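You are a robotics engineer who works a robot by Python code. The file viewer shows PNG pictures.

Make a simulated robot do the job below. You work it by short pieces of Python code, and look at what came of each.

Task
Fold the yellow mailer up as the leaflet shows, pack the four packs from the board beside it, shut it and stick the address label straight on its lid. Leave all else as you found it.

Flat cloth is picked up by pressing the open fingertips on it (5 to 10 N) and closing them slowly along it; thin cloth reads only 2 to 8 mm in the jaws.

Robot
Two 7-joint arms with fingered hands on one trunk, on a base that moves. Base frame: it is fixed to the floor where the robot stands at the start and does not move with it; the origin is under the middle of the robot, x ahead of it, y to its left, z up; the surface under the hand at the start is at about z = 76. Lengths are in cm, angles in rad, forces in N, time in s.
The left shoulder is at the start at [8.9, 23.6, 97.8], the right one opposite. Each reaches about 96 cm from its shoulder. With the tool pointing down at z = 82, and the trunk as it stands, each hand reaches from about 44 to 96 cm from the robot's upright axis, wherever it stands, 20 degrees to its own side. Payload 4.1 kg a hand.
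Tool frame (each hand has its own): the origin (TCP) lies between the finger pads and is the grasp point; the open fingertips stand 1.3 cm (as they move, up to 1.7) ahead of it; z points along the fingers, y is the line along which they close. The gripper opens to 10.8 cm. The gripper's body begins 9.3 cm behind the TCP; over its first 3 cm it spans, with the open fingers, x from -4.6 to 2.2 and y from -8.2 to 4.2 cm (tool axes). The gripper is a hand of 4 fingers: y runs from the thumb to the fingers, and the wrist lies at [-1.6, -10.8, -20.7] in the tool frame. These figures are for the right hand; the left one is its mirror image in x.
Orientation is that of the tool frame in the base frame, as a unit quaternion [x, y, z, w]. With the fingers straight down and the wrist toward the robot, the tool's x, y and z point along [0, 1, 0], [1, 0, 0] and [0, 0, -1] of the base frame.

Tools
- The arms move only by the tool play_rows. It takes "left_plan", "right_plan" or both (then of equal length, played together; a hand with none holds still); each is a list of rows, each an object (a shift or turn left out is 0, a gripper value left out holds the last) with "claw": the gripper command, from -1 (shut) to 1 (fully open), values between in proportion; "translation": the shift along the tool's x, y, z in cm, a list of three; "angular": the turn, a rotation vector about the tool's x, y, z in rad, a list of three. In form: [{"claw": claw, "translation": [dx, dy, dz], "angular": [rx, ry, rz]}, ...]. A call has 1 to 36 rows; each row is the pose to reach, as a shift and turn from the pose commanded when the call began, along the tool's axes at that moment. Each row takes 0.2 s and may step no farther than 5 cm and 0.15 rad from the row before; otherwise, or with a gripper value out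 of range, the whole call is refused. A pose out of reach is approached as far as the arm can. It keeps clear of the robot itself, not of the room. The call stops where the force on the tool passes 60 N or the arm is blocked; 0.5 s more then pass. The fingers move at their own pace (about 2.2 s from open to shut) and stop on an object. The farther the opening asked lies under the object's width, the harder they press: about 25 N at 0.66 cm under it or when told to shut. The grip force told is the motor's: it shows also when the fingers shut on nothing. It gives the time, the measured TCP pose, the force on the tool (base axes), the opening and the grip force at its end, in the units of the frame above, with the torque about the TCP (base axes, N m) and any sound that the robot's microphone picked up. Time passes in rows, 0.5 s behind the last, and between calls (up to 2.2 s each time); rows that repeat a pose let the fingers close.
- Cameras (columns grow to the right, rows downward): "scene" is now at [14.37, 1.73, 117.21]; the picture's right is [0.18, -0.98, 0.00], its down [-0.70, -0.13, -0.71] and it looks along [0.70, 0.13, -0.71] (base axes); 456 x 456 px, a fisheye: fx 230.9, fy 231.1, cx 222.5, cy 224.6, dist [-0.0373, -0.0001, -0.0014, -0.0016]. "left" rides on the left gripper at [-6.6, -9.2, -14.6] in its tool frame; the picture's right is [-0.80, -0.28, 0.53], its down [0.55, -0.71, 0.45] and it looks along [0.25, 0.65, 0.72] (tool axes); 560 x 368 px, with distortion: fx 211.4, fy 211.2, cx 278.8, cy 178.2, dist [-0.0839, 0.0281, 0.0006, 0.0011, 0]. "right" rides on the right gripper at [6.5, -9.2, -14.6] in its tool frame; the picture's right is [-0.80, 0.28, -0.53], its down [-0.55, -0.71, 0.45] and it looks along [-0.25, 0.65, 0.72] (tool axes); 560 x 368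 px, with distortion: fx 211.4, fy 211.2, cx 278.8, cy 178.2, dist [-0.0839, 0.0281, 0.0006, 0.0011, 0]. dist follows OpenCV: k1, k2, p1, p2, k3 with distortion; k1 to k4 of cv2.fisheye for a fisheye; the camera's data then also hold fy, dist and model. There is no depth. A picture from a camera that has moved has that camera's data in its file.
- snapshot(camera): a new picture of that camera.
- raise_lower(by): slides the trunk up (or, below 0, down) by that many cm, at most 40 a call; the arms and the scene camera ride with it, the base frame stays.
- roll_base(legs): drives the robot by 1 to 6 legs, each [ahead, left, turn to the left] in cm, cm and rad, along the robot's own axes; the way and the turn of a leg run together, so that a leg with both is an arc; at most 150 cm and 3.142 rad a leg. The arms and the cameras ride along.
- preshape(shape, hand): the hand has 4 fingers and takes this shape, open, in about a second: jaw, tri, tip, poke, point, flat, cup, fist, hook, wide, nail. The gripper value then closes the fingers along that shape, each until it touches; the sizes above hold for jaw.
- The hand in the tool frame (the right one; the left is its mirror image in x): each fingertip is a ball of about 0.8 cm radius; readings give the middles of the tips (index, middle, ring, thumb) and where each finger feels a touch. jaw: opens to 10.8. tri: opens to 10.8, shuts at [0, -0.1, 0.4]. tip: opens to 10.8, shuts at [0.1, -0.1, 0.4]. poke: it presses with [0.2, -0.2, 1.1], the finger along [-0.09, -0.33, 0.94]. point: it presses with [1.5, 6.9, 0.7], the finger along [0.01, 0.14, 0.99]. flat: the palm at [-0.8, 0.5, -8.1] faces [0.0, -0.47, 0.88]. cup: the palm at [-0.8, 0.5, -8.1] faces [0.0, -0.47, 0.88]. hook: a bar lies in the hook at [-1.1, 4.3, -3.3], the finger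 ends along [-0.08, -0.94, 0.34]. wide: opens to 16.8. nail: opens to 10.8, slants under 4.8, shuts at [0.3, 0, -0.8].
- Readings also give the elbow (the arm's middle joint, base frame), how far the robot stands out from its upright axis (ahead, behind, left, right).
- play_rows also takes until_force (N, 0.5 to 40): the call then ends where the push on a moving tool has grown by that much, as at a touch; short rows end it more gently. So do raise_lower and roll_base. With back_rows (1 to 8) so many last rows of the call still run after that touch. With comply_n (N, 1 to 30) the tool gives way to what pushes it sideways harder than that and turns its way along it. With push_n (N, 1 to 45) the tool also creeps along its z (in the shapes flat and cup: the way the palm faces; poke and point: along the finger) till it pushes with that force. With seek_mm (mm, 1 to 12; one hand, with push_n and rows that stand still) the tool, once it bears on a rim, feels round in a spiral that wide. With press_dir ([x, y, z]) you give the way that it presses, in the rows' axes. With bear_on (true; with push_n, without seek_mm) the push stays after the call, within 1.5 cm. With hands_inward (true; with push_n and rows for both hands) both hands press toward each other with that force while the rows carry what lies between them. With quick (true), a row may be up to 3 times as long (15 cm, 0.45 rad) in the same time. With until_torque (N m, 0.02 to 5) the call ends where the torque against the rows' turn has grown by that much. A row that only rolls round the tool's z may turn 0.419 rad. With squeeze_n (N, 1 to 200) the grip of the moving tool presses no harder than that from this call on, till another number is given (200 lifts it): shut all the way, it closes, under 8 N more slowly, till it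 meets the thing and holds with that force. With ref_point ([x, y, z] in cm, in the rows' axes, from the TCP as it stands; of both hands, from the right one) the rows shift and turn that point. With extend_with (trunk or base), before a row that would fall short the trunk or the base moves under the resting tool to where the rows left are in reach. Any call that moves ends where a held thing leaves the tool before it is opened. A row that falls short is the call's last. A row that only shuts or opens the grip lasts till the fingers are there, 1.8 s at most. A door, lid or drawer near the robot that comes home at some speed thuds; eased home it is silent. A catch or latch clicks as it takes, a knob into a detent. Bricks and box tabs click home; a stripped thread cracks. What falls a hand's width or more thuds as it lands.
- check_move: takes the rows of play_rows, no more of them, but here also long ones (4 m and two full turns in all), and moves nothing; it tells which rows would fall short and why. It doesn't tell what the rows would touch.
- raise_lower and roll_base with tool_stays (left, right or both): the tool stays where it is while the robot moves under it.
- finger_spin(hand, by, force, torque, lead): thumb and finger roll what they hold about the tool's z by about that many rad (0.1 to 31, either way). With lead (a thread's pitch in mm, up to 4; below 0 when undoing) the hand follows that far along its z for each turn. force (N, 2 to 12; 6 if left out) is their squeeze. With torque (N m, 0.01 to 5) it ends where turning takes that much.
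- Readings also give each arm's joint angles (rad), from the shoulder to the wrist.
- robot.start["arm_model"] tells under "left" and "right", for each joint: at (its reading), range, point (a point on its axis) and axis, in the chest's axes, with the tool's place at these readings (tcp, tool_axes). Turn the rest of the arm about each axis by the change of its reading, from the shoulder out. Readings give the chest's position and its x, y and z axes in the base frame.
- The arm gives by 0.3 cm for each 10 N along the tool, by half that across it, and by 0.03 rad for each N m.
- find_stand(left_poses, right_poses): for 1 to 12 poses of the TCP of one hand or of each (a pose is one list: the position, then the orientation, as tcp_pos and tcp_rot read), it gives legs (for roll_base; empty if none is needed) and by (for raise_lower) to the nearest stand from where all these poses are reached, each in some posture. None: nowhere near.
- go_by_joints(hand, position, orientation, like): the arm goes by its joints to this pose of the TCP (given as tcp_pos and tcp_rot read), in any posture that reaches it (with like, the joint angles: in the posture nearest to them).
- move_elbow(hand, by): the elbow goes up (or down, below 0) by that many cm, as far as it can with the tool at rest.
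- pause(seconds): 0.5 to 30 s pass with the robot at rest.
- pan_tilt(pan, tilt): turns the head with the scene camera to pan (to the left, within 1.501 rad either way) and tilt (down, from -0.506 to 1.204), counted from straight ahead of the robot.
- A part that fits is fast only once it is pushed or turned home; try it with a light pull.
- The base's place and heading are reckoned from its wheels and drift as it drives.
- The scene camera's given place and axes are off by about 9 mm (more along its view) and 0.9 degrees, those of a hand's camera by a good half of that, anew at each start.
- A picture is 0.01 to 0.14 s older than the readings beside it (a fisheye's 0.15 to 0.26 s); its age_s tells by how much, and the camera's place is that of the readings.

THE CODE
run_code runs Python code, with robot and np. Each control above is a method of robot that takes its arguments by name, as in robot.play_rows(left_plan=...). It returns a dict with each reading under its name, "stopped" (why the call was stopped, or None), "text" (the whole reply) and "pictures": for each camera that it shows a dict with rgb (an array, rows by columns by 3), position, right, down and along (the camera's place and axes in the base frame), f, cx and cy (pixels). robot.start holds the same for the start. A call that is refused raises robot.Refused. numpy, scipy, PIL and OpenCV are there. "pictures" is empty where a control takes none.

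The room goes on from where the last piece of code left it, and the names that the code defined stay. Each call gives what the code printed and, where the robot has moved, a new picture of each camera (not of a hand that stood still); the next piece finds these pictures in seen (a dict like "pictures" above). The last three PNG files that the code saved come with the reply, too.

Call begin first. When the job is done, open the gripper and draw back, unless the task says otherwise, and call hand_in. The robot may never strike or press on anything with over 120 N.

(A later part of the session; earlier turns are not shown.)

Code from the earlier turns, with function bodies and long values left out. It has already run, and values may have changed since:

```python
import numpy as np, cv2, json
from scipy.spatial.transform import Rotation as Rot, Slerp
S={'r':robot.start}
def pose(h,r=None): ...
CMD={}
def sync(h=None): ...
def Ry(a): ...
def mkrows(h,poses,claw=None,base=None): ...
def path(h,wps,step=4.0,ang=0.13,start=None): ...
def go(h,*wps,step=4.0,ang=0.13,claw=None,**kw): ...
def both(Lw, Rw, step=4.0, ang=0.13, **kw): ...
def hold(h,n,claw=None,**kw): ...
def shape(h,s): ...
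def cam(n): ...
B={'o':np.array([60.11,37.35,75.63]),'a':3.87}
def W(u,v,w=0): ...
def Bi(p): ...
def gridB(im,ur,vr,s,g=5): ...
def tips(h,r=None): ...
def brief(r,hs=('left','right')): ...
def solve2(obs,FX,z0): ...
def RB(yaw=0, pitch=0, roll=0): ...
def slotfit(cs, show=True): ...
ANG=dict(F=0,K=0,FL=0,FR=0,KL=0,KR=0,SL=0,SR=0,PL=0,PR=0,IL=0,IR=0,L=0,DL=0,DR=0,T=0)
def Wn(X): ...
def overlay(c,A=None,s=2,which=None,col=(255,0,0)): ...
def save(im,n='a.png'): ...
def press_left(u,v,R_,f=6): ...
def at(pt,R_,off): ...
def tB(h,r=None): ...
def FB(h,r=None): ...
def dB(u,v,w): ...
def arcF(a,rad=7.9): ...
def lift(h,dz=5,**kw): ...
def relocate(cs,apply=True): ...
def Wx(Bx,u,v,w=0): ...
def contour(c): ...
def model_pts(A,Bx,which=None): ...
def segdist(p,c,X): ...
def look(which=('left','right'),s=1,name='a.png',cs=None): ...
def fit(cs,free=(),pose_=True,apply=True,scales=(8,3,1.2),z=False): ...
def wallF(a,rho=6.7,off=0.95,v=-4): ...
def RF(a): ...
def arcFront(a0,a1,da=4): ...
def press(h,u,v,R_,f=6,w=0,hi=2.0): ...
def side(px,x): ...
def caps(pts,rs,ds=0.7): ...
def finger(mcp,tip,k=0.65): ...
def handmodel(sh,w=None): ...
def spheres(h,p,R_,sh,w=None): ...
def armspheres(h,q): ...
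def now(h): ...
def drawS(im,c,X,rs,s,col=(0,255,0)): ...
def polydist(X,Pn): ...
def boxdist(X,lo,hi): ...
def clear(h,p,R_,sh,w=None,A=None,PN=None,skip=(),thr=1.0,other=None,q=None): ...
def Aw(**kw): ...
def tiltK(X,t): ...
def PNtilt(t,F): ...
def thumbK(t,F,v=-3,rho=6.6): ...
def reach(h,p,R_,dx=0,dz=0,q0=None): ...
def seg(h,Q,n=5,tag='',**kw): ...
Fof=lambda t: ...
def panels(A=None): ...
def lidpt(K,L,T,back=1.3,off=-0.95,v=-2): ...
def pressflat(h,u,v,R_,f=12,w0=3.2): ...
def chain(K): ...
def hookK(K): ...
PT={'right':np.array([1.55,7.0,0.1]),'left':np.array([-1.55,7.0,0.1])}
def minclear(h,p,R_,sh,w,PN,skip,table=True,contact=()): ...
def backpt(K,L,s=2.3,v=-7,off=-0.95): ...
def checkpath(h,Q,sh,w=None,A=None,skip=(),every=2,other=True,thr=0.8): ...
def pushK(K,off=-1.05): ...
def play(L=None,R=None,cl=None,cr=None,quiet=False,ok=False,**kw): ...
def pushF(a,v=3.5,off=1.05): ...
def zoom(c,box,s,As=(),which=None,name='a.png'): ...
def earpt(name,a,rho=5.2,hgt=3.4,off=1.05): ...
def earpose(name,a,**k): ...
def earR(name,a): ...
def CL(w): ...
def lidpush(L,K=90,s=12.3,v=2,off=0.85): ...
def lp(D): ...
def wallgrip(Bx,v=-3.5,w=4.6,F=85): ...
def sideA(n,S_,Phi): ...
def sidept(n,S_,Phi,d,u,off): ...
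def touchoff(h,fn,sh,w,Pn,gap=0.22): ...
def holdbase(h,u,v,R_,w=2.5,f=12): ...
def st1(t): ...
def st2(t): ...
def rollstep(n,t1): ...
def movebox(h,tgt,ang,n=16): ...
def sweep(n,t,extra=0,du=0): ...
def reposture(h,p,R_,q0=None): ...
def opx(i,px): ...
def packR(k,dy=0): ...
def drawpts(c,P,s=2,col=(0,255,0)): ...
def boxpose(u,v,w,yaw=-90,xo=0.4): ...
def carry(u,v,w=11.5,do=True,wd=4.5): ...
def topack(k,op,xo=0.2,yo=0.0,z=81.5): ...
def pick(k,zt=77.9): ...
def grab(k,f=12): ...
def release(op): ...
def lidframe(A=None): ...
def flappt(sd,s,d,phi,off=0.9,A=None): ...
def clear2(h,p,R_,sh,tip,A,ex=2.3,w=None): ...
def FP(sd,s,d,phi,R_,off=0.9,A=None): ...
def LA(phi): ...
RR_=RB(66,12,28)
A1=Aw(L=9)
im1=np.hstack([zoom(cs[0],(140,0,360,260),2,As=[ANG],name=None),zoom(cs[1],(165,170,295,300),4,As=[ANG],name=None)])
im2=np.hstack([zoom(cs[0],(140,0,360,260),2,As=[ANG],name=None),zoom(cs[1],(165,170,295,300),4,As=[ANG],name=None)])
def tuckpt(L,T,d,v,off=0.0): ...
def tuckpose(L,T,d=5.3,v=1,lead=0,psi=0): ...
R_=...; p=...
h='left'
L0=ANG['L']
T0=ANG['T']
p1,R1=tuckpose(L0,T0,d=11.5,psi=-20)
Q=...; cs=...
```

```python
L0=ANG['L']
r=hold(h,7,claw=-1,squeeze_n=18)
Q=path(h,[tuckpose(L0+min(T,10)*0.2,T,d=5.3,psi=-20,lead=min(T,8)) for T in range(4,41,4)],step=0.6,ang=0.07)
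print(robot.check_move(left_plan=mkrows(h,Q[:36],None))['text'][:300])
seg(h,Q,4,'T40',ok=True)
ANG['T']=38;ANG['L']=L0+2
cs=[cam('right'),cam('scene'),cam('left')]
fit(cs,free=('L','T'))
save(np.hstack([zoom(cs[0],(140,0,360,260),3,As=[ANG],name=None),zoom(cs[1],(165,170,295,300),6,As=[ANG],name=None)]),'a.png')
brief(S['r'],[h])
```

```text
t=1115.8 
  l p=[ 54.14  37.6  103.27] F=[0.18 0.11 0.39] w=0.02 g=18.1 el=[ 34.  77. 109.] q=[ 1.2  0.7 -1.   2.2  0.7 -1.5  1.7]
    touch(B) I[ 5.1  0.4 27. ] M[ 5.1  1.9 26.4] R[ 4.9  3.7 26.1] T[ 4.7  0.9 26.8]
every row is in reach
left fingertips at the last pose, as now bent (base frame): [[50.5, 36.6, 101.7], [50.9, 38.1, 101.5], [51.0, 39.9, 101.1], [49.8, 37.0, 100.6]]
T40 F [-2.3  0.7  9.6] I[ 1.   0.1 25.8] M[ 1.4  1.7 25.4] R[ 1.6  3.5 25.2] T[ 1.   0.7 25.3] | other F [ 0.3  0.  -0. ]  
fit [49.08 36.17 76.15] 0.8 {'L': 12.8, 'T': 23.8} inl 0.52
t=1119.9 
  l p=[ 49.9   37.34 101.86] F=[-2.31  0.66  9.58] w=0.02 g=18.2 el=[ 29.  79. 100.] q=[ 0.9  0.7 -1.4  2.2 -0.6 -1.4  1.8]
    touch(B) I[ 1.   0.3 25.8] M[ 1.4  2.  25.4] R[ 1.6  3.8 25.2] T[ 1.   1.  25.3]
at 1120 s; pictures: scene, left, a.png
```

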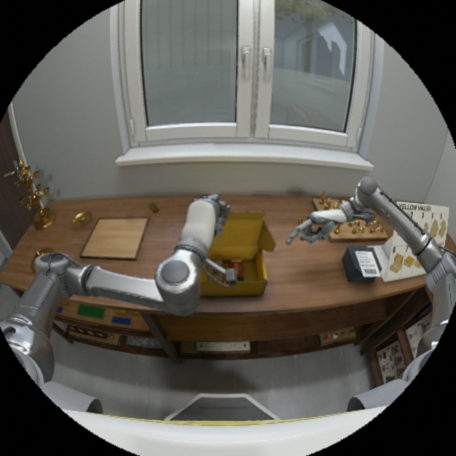

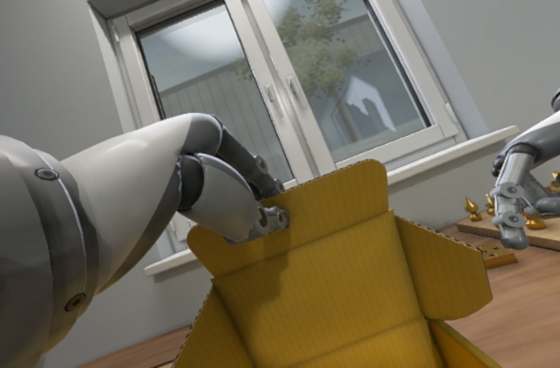

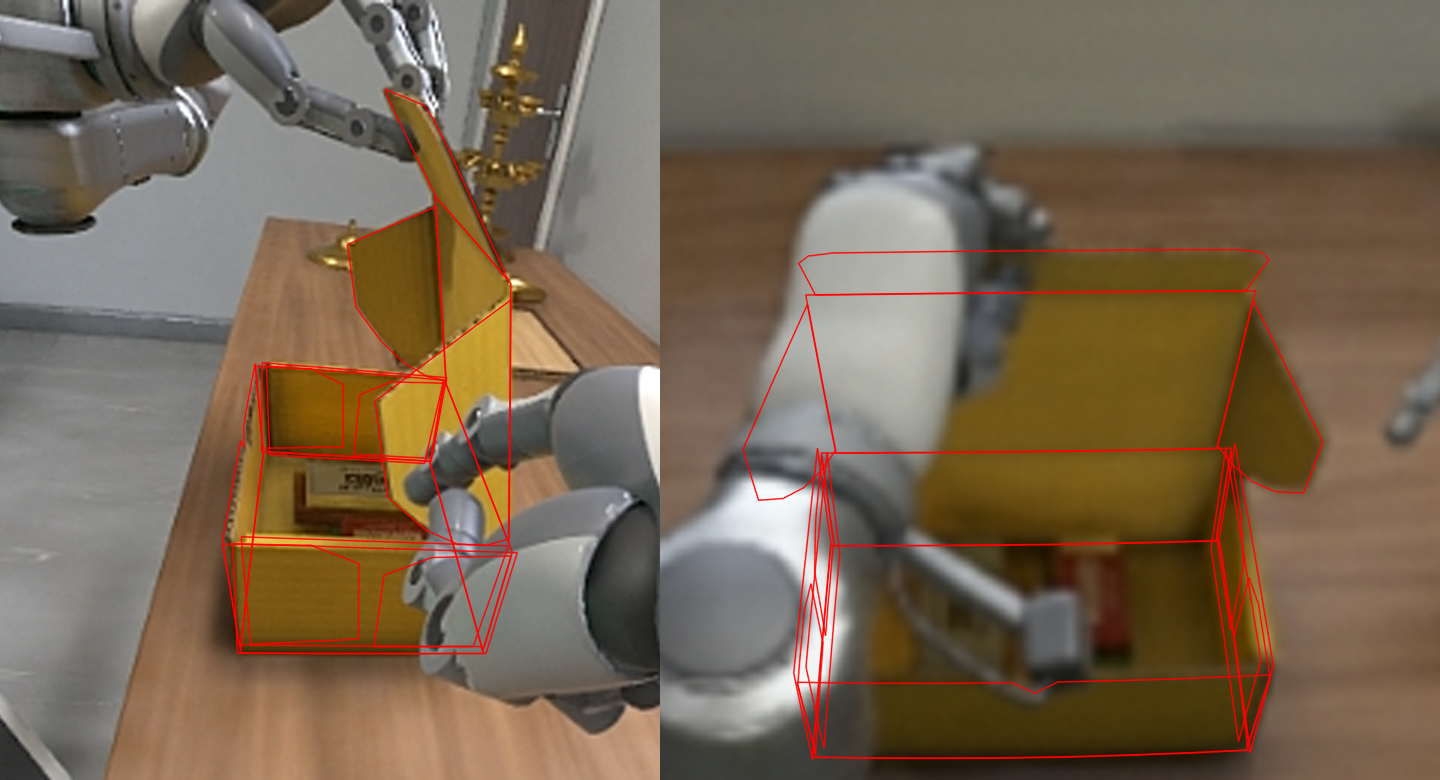

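```python
Q=path(h,[tuckpose(L0+2,T,d=5.2,psi=-20,lead=float(np.interp(T,[40,70,90],[8,-5,-12]))) for T in range(44,69,4)],step=0.6,ang=0.07)
seg(h,Q,4,'T68',ok=True)
Q=path(h,[tuckpose(L0+2,T,d=5.2,psi=-20,lead=float(np.interp(T,[40,70,90],[8,-5,-12]))) for T in range(72,89,4)],step=0.6,ang=0.07)
seg(h,Q,4,'T88',ok=True)
ANG['T']=85;ANG['L']=L0+2
cs=[cam('right'),cam('scene'),cam('left')]
fit(cs,free=('L','T'))
save(np.hstack([zoom(cs[0],(140,0,360,260),3,As=[ANG],name=None),zoom(cs[1],(165,170,295,300),6,As=[ANG],name=None)]),'a.png')
brief(S['r'],[h])
```

```text
T68 F [-1.7  1.4  5.6] I[-0.2 -0.3 23.1] M[ 0.2  1.5 22.8] R[ 0.5  3.3 22.8] T[-0.3  0.5 22.6] | other F [-0.3  0.1 -0. ]  
T88 F [-1.5 -0.7  4.7] I[-0.7 -0.4 21. ] M[ 0.1  1.7 21.1] R[ 0.5  3.5 21.1] T[-0.5  0.8 20.7] | other F [ 0.1 -0.  -0.1]  
fit [50.   35.99 76.15] 0.41 {'L': 12.8, 'T': 81.8} inl 0.51
t=1124.9 
  l p=[48.43 37.12 97.44] F=[-1.45 -0.77  4.74] w=0.02 g=17.6 el=[27. 78. 96.] q=[ 0.8  0.6 -1.5  1.8 -1.3 -1.4  2.1]
    touch(B) I[-1.6 -0.2 21. ] M[-0.8  1.9 21.1] R[-0.5  3.7 21.1] T[-1.5  0.9 20.7]
at 1125 s; pictures: scene, left, a.png
```

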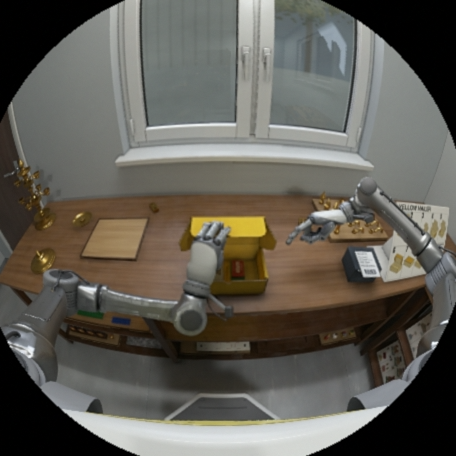

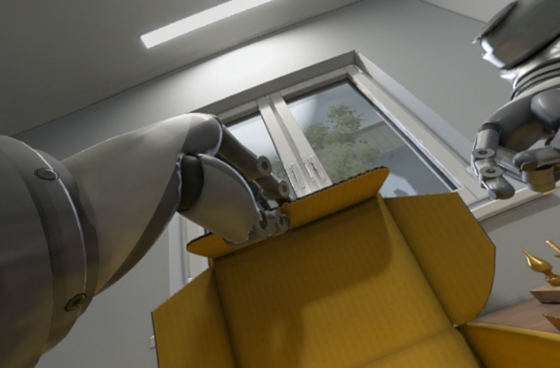

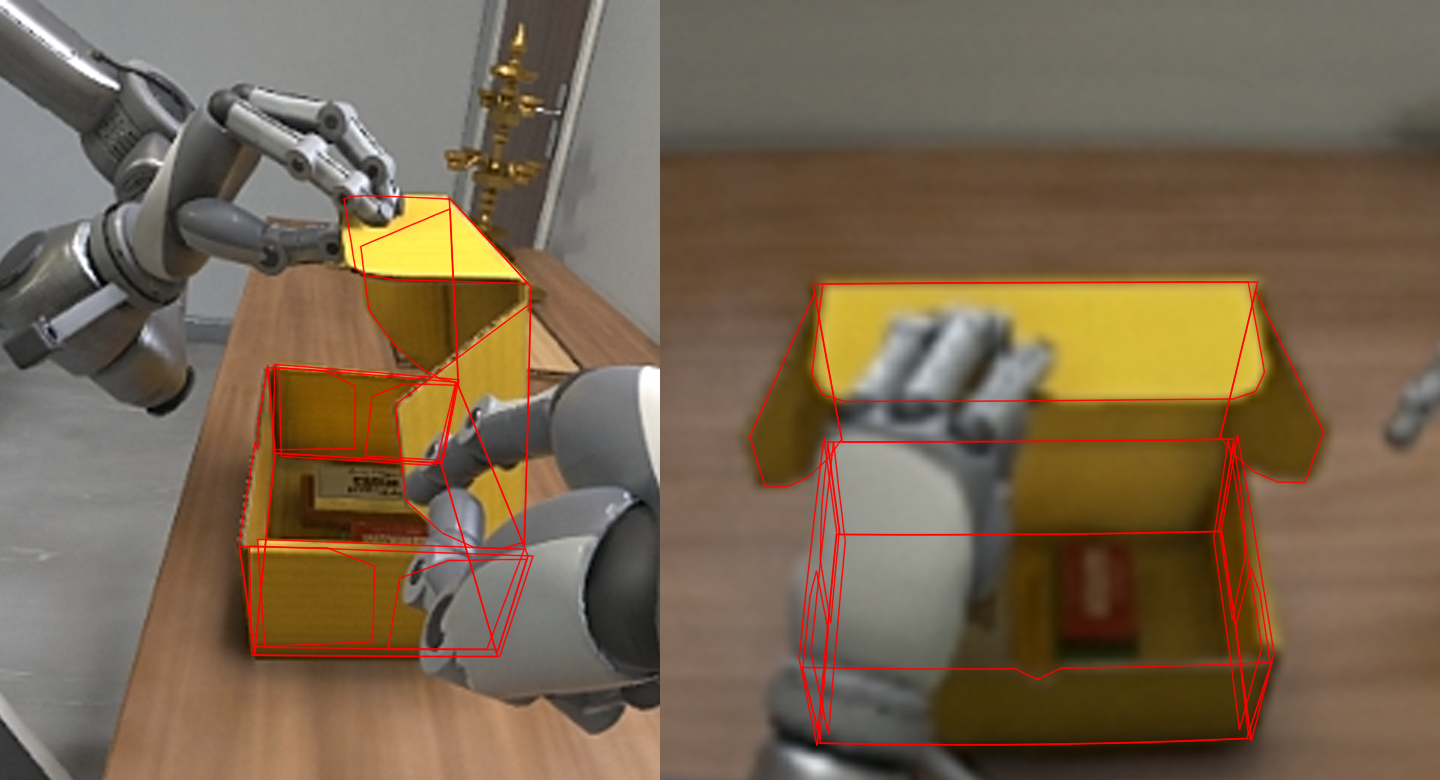

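```python
p0,R0=CMD[h]
L1=ANG['L'];T1=ANG['T'];d1=5.3
def tk(T,L=L1): 
    R_=Ry(-(T-T1)*0.6)*R0
    return (p0+tuckpt(L,T,d1,1)-tuckpt(L1,T1,d1,1),R_)
seg(h,path(h,[tk(T1+4,L1-0.5),tk(T1+8,L1-1),tk(T1+12,L1-1.5)],step=0.4),4,'T94',ok=True)
ANG['T']=93
cs=[cam('right'),cam('scene'),cam('left')]
fit(cs,free=('L','T'))
seg(h,path(h,[tk(T,L1-3) for T in (88,82,76,70)],step=0.4),4,'T70',ok=True)
hold(h,6,claw=CL(4.5),ok=True)
p,R_=CMD[h]
Q=path(h,[(p+R_.apply([0,0,-6]),R_)],step=1)
seg(h,Q,3,'out',ok=True)
ANG['T']=63;ANG['L']=9
cs=[cam('right'),cam('scene'),cam('left')]
fit(cs,free=('L','T','DL','DR'))
save(np.hstack([zoom(cs[0],(140,0,360,260),3,As=[ANG],name=None),zoom(cs[1],(165,170,295,300),6,As=[ANG],name=None)]),'a.png')
brief(S['r'],[h])
```

```text
T94 F [-1.6  1.5  4.8] I[-0.8  0.  20.1] M[-0.2  1.8 20.4] R[ 0.1  3.6 20.5] T[-0.8  0.9 19.9] | other F [ 0.1 -0.  -0. ]  
fit [49.76 35.85 76.15] 0.53 {'L': 11.3, 'T': 94.1} inl 0.41
T70 F [0.3 0.4 1.1] I[-0.3  0.2 22.5] M[ 0.3  2.3 22.4] R[ 0.4  3.9 22.4] T[-0.2  1.1 22.2] | other F [ 0.1 -0.1  0.3]  
t=1132.5 
  l p=[49.35 37.15 98.74] F=[-0.1   0.12  0.27] w=4.49 g=0.0 el=[28. 79. 97.] q=[ 0.9  0.7 -1.5  2.  -1.2 -1.4  2. ]
out F [-0.1 -0.1  0.2]  | other F [ 0.2  0.2 -0.2]  
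fit [50.27 35.97 76.15] 1.43 {'L': 4.8, 'T': 100.6, 'DL': 64.0, 'DR': 48.1} inl 0.44
t=1134.4 
  l p=[ 44.1   39.06 100.03] F=[-0.11 -0.11  0.23] w=4.49 g=0.0 el=[26. 80. 96.] q=[ 0.8  0.7 -1.5  2.1 -1.2 -1.4  1.9]
at 1134 s; pictures: scene, left, a.png
```

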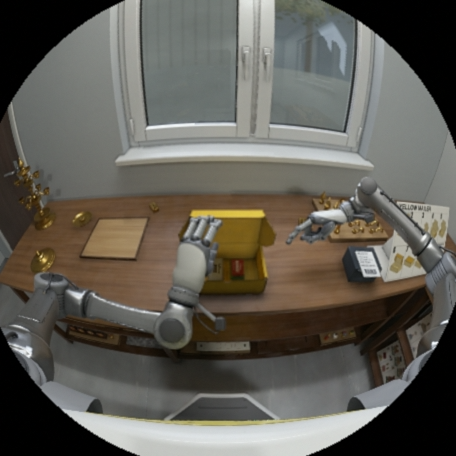

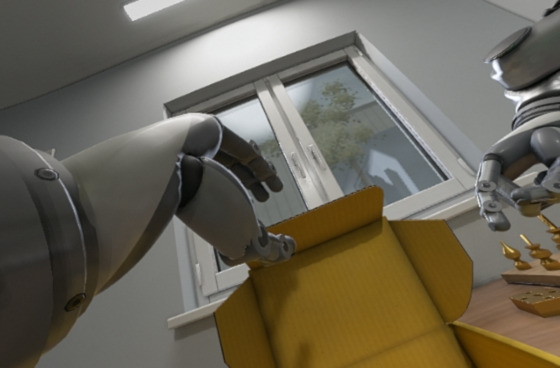

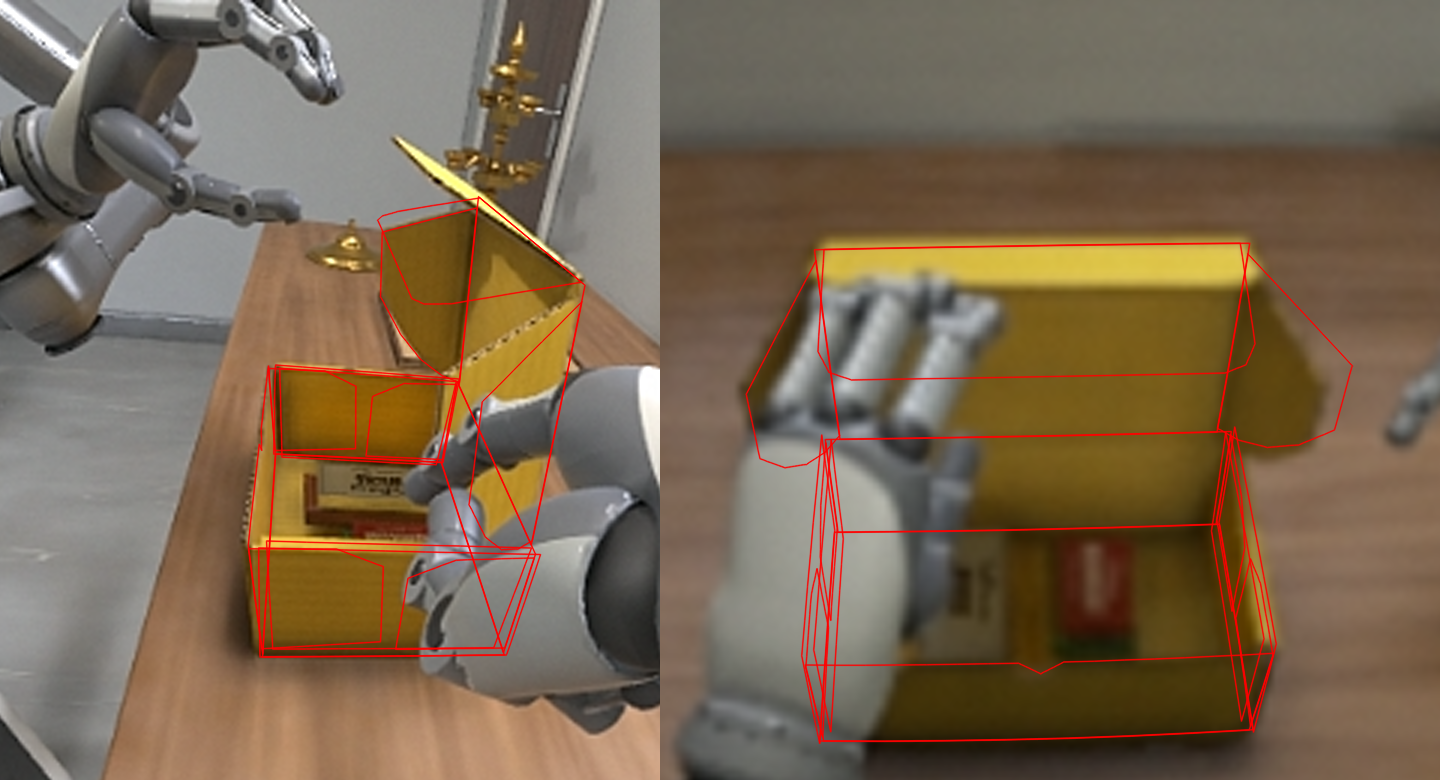

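```python
ANG.update(T=58,L=5,DL=65,DR=65)
p,R_=CMD[h]
Q=path(h,[(p+[-2,8,3],R_),(W(-4,20,29),RB(-10,35,-15)),(W(-3,27,24),RB(-45,10,-15))],step=2.5,ang=0.1)
if checkpath(h,Q,'jaw',4.5)==0:
    play(L=Q)
    shape(h,'point');sync()
    cs=[cam('right'),cam('scene'),cam('left')]
    fit(cs,free=('L','T','DL','DR'),scales=(4,2,1.2))
    save(np.hstack([zoom(cs[0],(140,0,360,260),3,As=[ANG],name=None),zoom(cs[2],(200,0,420,260),3,As=[ANG],name=None)]),'a.png')
```

```text
row 8 [ 44.  52. 104.] {} ikerr 1.9
 row 10 [ 45.  55. 105.] {} ikerr 4.0
 row 12 [ 46.  57. 105.] {} ikerr 0.3
checked 20 rows; q [ 1.5  1.6 -1.6  2.2  2.  -0.5 -0.1] elbow [ 13.  95. 128.]
at 1134 s; pictures: none, as the robot has not moved
```

```python
Rb=RB(0,15,0)*Rot.from_rotvec([0,np.radians(-20),0])
Q=path(h,[(W(-2,5,31),Rb),(W(0,20,30),RB(-35,5,-12)),(W(-2,27,23),RB(-50,10,-18))],step=2.5,ang=0.1)
print(len(Q),robot.check_move(left_plan=mkrows(h,Q[:36],None))['text'][:300])
if checkpath(h,Q,'jaw',4.5)==0:
    play(L=Q)
    shape(h,'point');sync()
    cs=[cam('right'),cam('scene'),cam('left')]
    fit(cs,free=('L','T','DL','DR'),scales=(4,2,1.2))
    save(np.hstack([zoom(cs[0],(140,0,360,260),3,As=[ANG],name=None),zoom(cs[2],(200,0,420,260),3,As=[ANG],name=None)]),'a.png')
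```

```text
23 every row is in reach
left fingertips at the last pose, as now bent (base frame): [[48.7, 60.1, 99.4], [50.1, 61.2, 98.8], [51.6, 62.4, 98.6], [45.6, 65.4, 98.0]]
checked 23 rows; q [ 0.6  1.3 -0.4  2.   1.8 -1.  -0. ] elbow [ 15.  95. 109.]
t=1139.5 
  l p=[47.46 63.13 98.93] F=[ 1.   0.  -0.8] w=4.48 g=0.1 el=[ 14.  96. 113.] q=[ 0.7  1.4 -0.6  2.1  1.9 -0.9 -0.1]
fit [50.05 36.17 76.15] 0.43 {'L': 3.5, 'T': 64.4, 'DL': 67.8, 'DR': 65.4} inl 0.62
at 1141 s; pictures: scene, left, a.png
```

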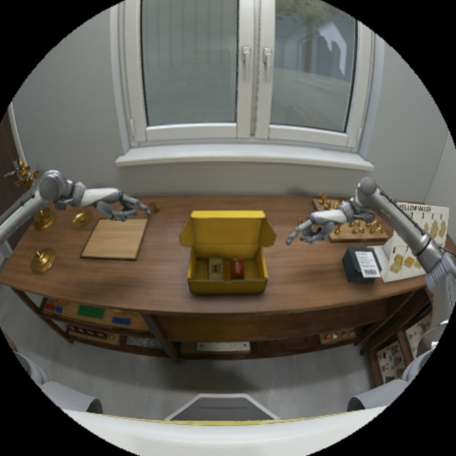

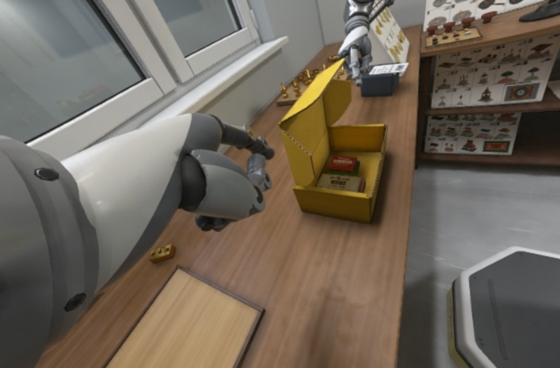

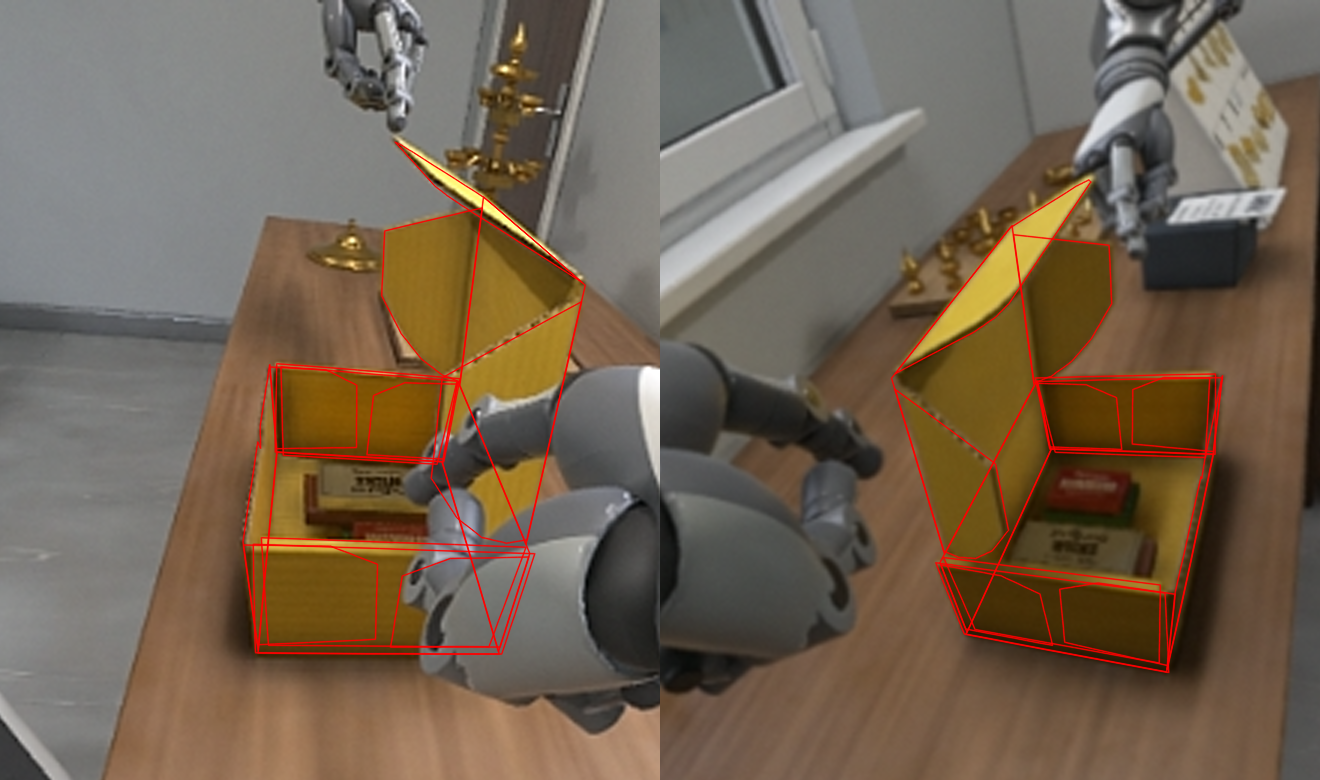

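```python
SS,DD=10.6,2.7
res=[]
for yaw in (55,65,75,85):
  for pitch in (15,28,40):
    for roll in (0,15):
        worst=(9,);ee=0
        for sd,hh in ((1,'left'),(-1,'right')):
            R_=RB(-sd*yaw,pitch,-sd*roll);q=None
            for L,phi in ((4,66),(4,95),(35,95),(68,93)):
                A=Aw(L=L,DL=phi,DR=phi);p,_=FP(sd,SS,DD,phi,R_,0.85,A)
                c=clear2(hh,p,R_,'point',PT[hh],A,ex=1.8)
                if c[0]<worst[0]: worst=c+(L,phi)
                if phi>90 and L!=35:
                    q,e,el=reach(hh,p,R_,q0=q);ee=max(ee,e)
        res.append((worst,yaw,pitch,roll,ee,q))
for x in sorted(res,key=lambda x:-x[0][0]): print(x)
```

```text
((1.3, 'DL', 'fing', 4, 66), 55, 40, 15, 0, array([ 0.1,  0.6, -0.1,  2. ,  1.7, -1. , -0.8]))
((1.3, 'DL', 'fing', 4, 66), 85, 40, 0, 0, array([ 0.3,  0.6, -0.1,  1.7,  1.9, -1.3, -1.1]))
((1.2, 'DL', 'fing', 4, 66), 75, 40, 0, 0, array([ 0.2,  0.6, -0.1,  1.9,  1.8, -1.1, -1. ]))
((1.1, 'DL', 'fing', 4, 66), 65, 40, 0, 0, array([ 0.1,  0.6, -0.1,  2. ,  1.6, -0.9, -0.9]))
((1.0, 'DL', 'fing', 35, 95), 55, 28, 15, 0, array([ 0.2,  0.9, -0.3,  2.1,  1.6, -0.8, -0.5]))
((1.0, 'DL', 'fing', 35, 95), 65, 28, 15, 0, array([ 0.3,  0.8, -0.3,  1.9,  1.8, -1.1, -0.7]))
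((0.9, 'DL', 'fing', 4, 66), 55, 40, 0, 0, array([ 0.3,  1.1, -0.9,  2.1,  0.9, -0. , -0. ]))
((0.9, 'DL', 'fing', 35, 95), 75, 28, 15, 0, array([ 0.4,  0.8, -0.3,  1.7,  1.9, -1.2, -0.8]))
((0.8, 'DL', 'fing', 35, 95), 65, 28, 0, 0, array([ 0.2,  0.9, -0.4,  2.1,  1.5, -0.8, -0.6]))
((0.8, 'DL', 'fing', 35, 95), 75, 28, 0, 0, array([ 0.3,  0.8, -0.3,  2. ,  1.7, -1. , -0.8]))
((0.8, 'DL', 'fing', 35, 95), 85, 28, 0, 0, array([ 0.4,  0.8, -0.3,  1.8,  1.8, -1.2, -1. ]))
((0.8, 'DL', 'fing', 35, 95), 85, 28, 15, 0, array([ 0.6,  0.8, -0.4,  1.6,  2. , -1.4, -1. ]))
((0.8, 'printer', 'wrist', 68, 93), 85, 40, 15, 0, array([ 0.5,  0.6, -0.2,  1.4,  2. , -1.5, -1.1]))
((0.7, 'DL', 'fing', 35, 95), 55, 28, 0, 0, array([ 0.4,  1.2, -1. ,  2.2,  0.7, -0.2,  0.3]))
((0.6, 'DL', 'fing', 35, 95), 55, 15, 15, 0, array([ 0.4,  1.1, -0.6,  2.1,  1.5, -0.8, -0.1]))
((0.6, 'printer', 'wrist', 68, 93), 65, 40, 15, 0, array([ 0.2,  0.6, -0.1,  1.8,  1.8, -1.2, -0.9]))
((0.6, 'printer', 'wrist', 68, 93), 75, 40, 15, 0, array([ 0.3,  0.6, -0.1,  1.6,  1.9, -1.4, -1. ]))
((0.5, 'DL', 'fing', 35, 95), 65, 15, 15, 0, array([ 0.5,  1. , -0.5,  2. ,  1.7, -1. , -0.4]))
((0.4, 'DL', 'fing', 35, 95), 75, 15, 15, 0, array([ 0.6,  0.9, -0.5,  1.8,  1.8, -1.2, -0.6]))
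((0.3, 'DL', 'fing', 35, 95), 55, 15, 0, 0, array([ 0.5,  1.2, -0.9,  2.3,  0.9, -0.6,  0.2]))
((0.3, 'DL', 'fing', 35, 95), 65, 15, 0, 0, array([ 0.5,  1.2, -0.8,  2.2,  1.4, -0.7, -0.2]))
((0.3, 'DL', 'fing', 35, 95), 75, 15, 0, 0, array([ 0.5,  1. , -0.6,  2.1,  1.6, -0.9, -0.6]))
((0.3, 'DL', 'fing', 35, 95), 85, 15, 0, 0, array([ 0.6,  1. , -0.6,  1.9,  1.8, -1.1, -0.8]))
((0.3, 'DL', 'fing', 35, 95), 85, 15, 15, 0, array([ 0.7,  0.9, -0.6,  1.7,  1.9, -1.3, -0.8]))
at 1141 s; pictures: none, as the robot has not moved
```

```python
RF={1:RB(-66,25,-5),-1:RB(66,25,5)}
def two(L,phi,off=0.85,s=None,d=None):
    A=Aw(L=L);return [FP(sd,s or SS,d or DD,phi,RF[sd],off,A) for sd in (1,-1)]
def seg2(wps,n=4,tag='',step=0.6,**kw):
    Lw=[w[0] for w in wps];Rw=[w[1] for w in wps]
    r=both(Lw+[Lw[-1]]*n,Rw+[Rw[-1]]*n,step=step,ang=0.1,quiet=True,**kw)
    out=tag
    for hh in ('left','right'):
        p,R_=pose(hh);tt=' '.join('%s%s'%(nm,Bi(p+R_.apply(t)).round(1)) for nm,t in zip('IMRT',r.get(hh+'_touch',[None]*4)) if t is not None)
        out+=' | %s F%s tip%s %s'%(hh[0],FB(hh).round(1),Bi(tips(hh)[0]).round(2),tt)
    print(out,(r['stopped'] or '')[:60]);return r
sync();L0=ANG['L']
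w0=two(L0,66,4.0);w1=two(L0,66,1.8)
for hh,i in (('left',0),('right',1)):
    checkpath(hh,path(hh,[w0[i],w1[i]],step=2.5,ang=0.1),'point',thr=0.5)
seg2([w0],2,'near',step=2.5)
seg2([w1],4,'pre',step=1)
seg2([two(L0,f) for f in (66,72,78,84,90)],4,'90',step=0.3)
ANG.update(DL=88,DR=88)
cs=[cam('right'),cam('scene'),cam('left')]
fit(cs,free=('L','T','DL','DR'),scales=(4,2,1.2))
save(zoom(cs[1],(165,190,295,300),8,As=[ANG],name=None),'a.png')
```

```text
checked 6 rows; q [ 0.7  1.1 -0.6  1.9  1.8 -0.8 -0.5] elbow [ 19.  91. 103.]
checked 6 rows; q [ 0.6  1.  -0.5  1.9  1.8 -0.9 -0.6] elbow [ 19. -16. 102.]
near | l F[-0.   0.1  0. ] tip[ 5.48 15.14 18.19]  | r F[ 0.5 -0.2  0.1] tip[  5.36 -15.45  18.47]  
pre | l F[-0.1 -0.2  0.3] tip[ 4.48 13.05 18.16]  | r F[-0.  -0.1  0.1] tip[  4.62 -13.47  18.26]  
90 | l F[ 0.3  2.1 -0.4] tip[ 3.53 11.41 18.09] I[ 3.4 10.5 17.9] | r F[ 0.  -2.3 -0.4] tip[  3.55 -11.53  17.97] I[  3.4 -10.6  17.8] 
fit [50.07 36.05 76.15] 0.34 {'L': 4.8, 'T': 62.4, 'DL': 85.9, 'DR': 89.3} inl 0.6
at 1147 s; pictures: scene, right, left, a.png
```

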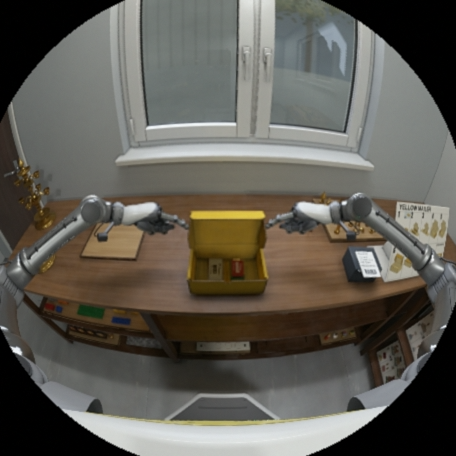

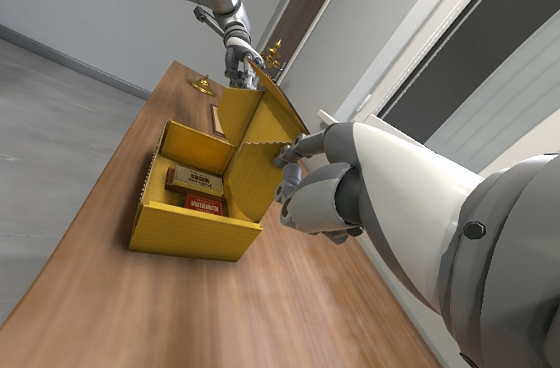

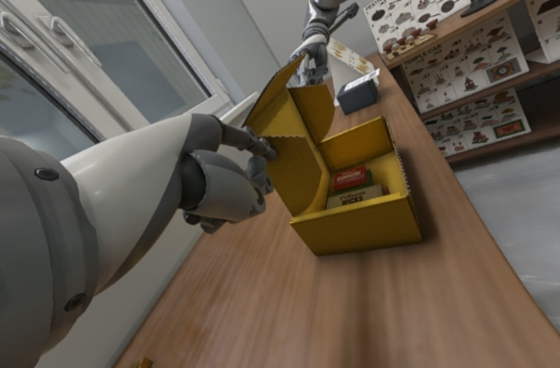

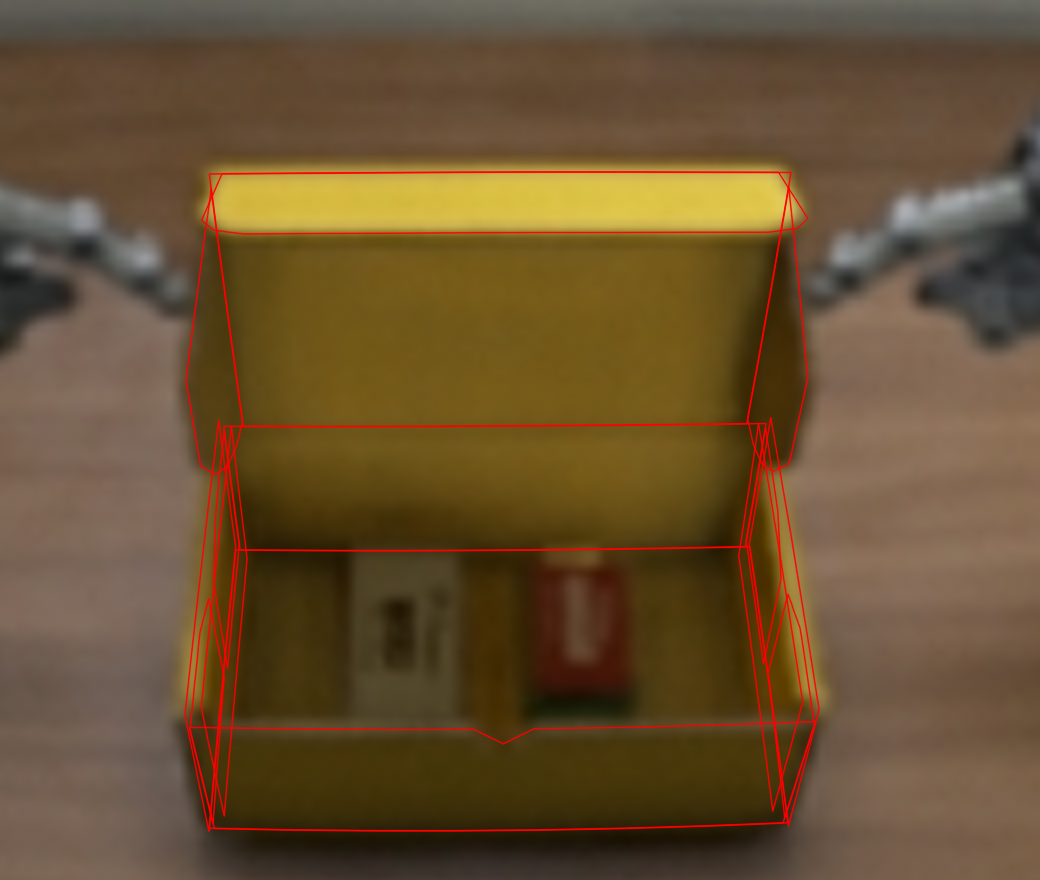

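```python
P0={hh:CMD[hh][0].copy() for hh in ('left','right')}
HG=Wn(lidframe()[0][None])[0]
def swing(dL,sq):
    out=[]
    for hh,sd in (('left',1),('right',-1)):
        R_=RF[sd];tp=P0[hh]+R_.apply(PT[hh])
        Rr=Rot.from_rotvec(dB(0,-1,0)*np.radians(dL))
        t2=HG+Rr.apply(tp-HG)-dB(0,sd,0)*sq
        out.append((t2-R_.apply(PT[hh]),R_))
    return out
print(Bi(swing(30,0)[0][0]+RF[1].apply(PT['left'])))
seg2([swing(0,0.25),swing(0,0.5)],4,'95',step=0.3)
ANG.update(DL=95,DR=95)
cs=[cam('right'),cam('scene'),cam('left')]
fit(cs,free=('L','DL','DR'),scales=(4,2,1.2),pose_=False)
seg2([swing(d,0.5) for d in range(2,15,2)],4,'+14')
seg2([swing(d,0.5) for d in range(16,27,2)],4,'+26')
ANG['L']=30
cs=[cam('right'),cam('scene'),cam('left')]
fit(cs,free=('L','T','DL','DR'),scales=(4,2,1.2))
save(np.hstack([zoom(cs[0],(100,60,320,280),3,name=None),zoom(cs[2],(240,60,460,280),3,name=None)]),'a.png')
save(zoom(cs[1],(165,200,295,310),8,name=None),'b.png')
```

```text
[-1.06 11.17 15.04]
95 | l F[ 0.4  2.3 -0.1] tip[ 3.51 11.02 18.02] I[ 3.3 10.1 17.8] | r F[ 0.  -2.5 -0.8] tip[  3.66 -10.86  18.1 ] I[ 3.4 -9.9 17.8] 
fit [50.07 36.05 76.15] 0.34 {'L': 6.5, 'DL': 104.9, 'DR': 103.4} inl 0.41
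+14 | l F[0.3 1.3 0. ] tip[ 1.23 10.96 16.95] I[ 1.  10.  16.7] | r F[ 0.3 -1.4  0.2] tip[  1.17 -10.8   17.2 ] I[ 1.  -9.9 17. ] 
+26 | l F[0.3 1.1 0.1] tip[-0.64 10.97 15.58] I[-0.9  9.9 15.4] | r F[ 0.1 -0.8  0.3] tip[ -0.69 -10.57  15.69] I[-0.9 -9.7 15.4] 
fit [49.37 36.2  76.15] 0.84 {'L': 8.3, 'T': 82.7, 'DL': 98.1, 'DR': 84.4} inl 0.61
at 1154 s; pictures: scene, right, left, a.png, b.png
```

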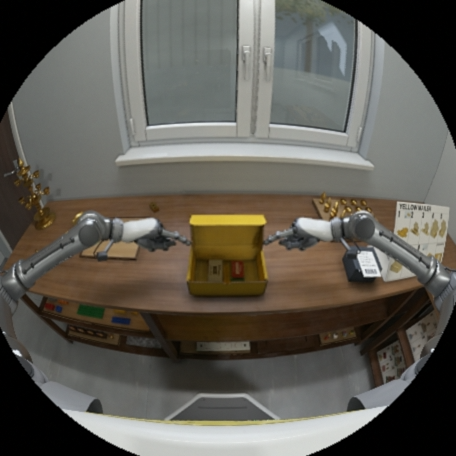

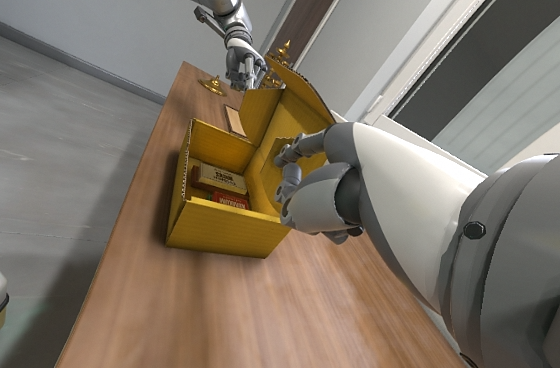

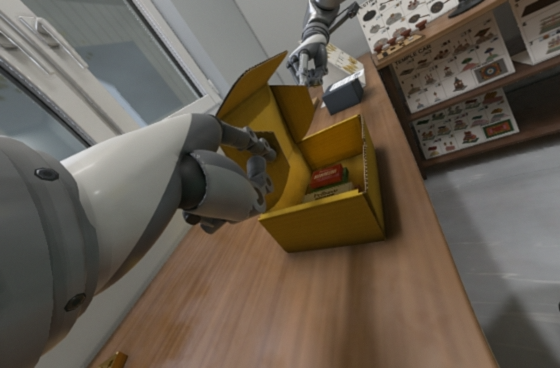

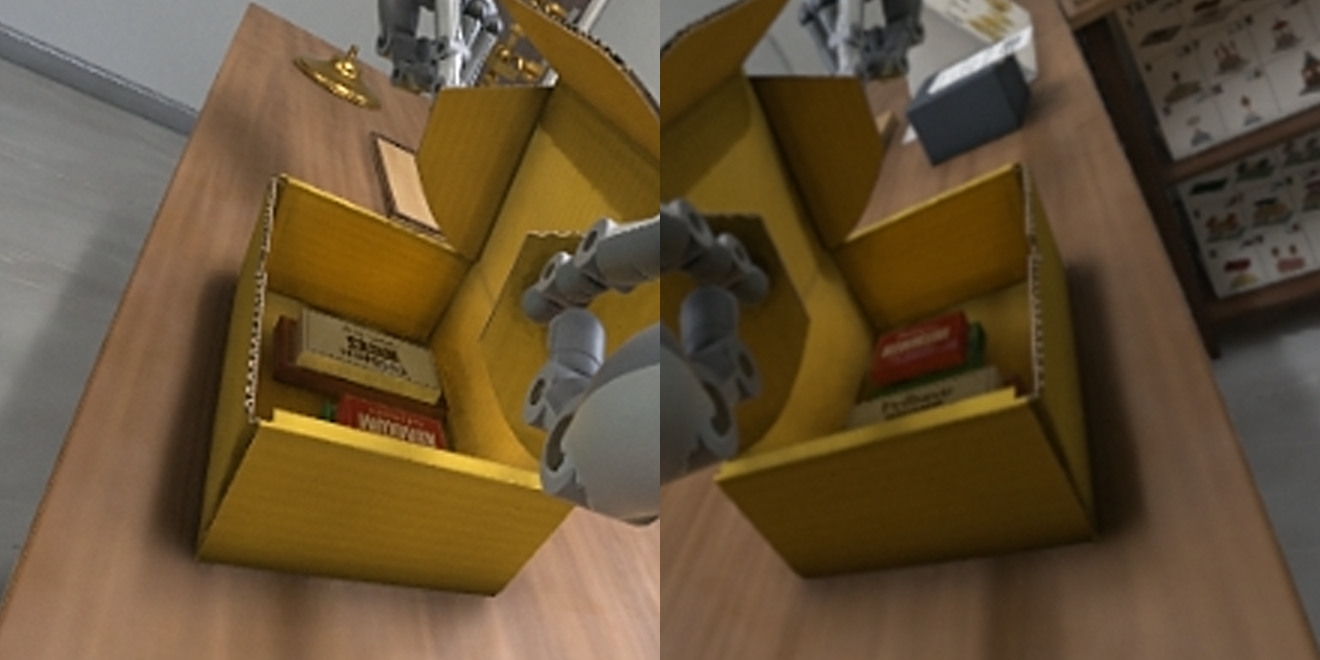

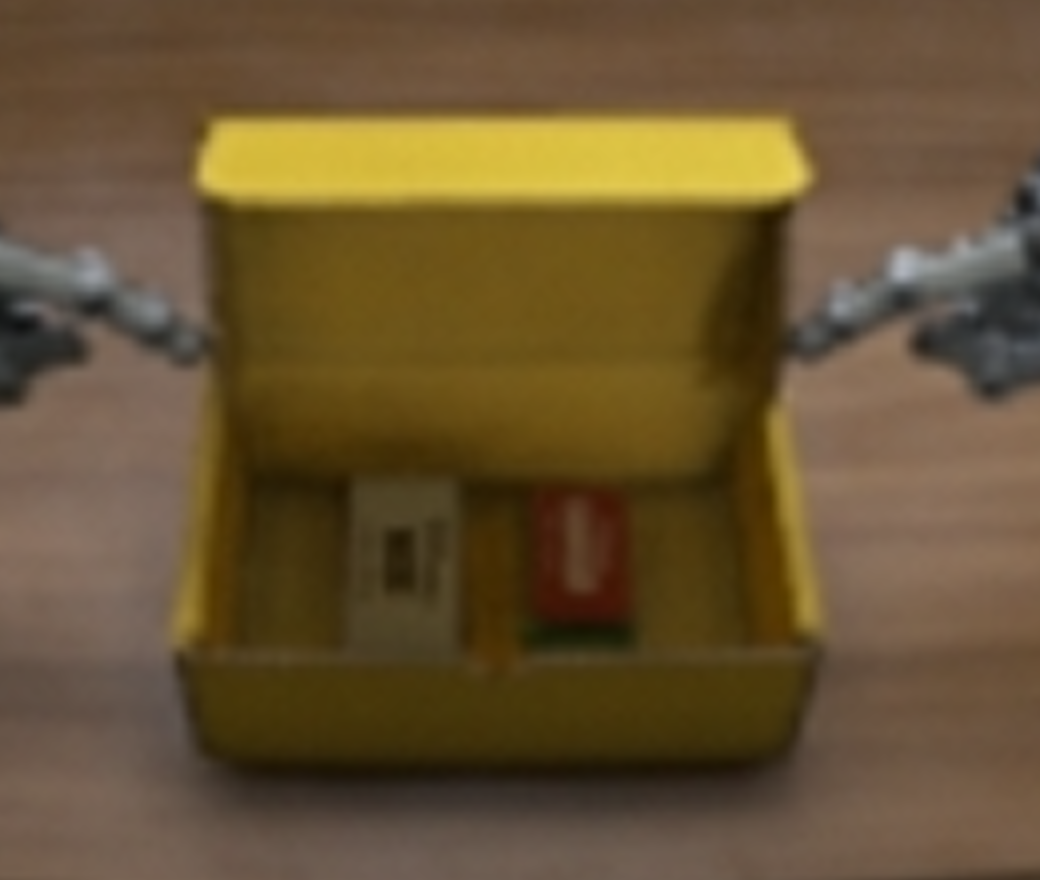

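```python
B.update(o=np.array([50.07,36.05,76.15]),a=0.34);ANG.update(L=7,T=64,DL=66,DR=66)
seg2([swing(20,0.1),swing(14,-0.6),swing(10,-1.6),swing(8,-3),swing(8,-6)],3,'out',step=0.6)
cs=[cam('right'),cam('scene'),cam('left')]
fit(cs,free=('L','T','DL','DR'),scales=(3,1.5,1.2))
save(np.hstack([zoom(cs[0],(100,20,320,260),3,As=[ANG],name=None),zoom(cs[2],(220,20,440,260),3,As=[ANG],name=None)]),'a.png')
```

```text
out | l F[-0.3  0.1 -0.1] tip[ 2.21 17.42 17.42]  | r F[-0. -0.  0.] tip[  2.28 -17.14  17.59]  
fit [49.47 36.12 76.15] -0.1 {'L': 1.9, 'T': 64.7, 'DL': 74.2, 'DR': 76.8} inl 0.63
at 1158 s; pictures: scene, right, left, a.png
```

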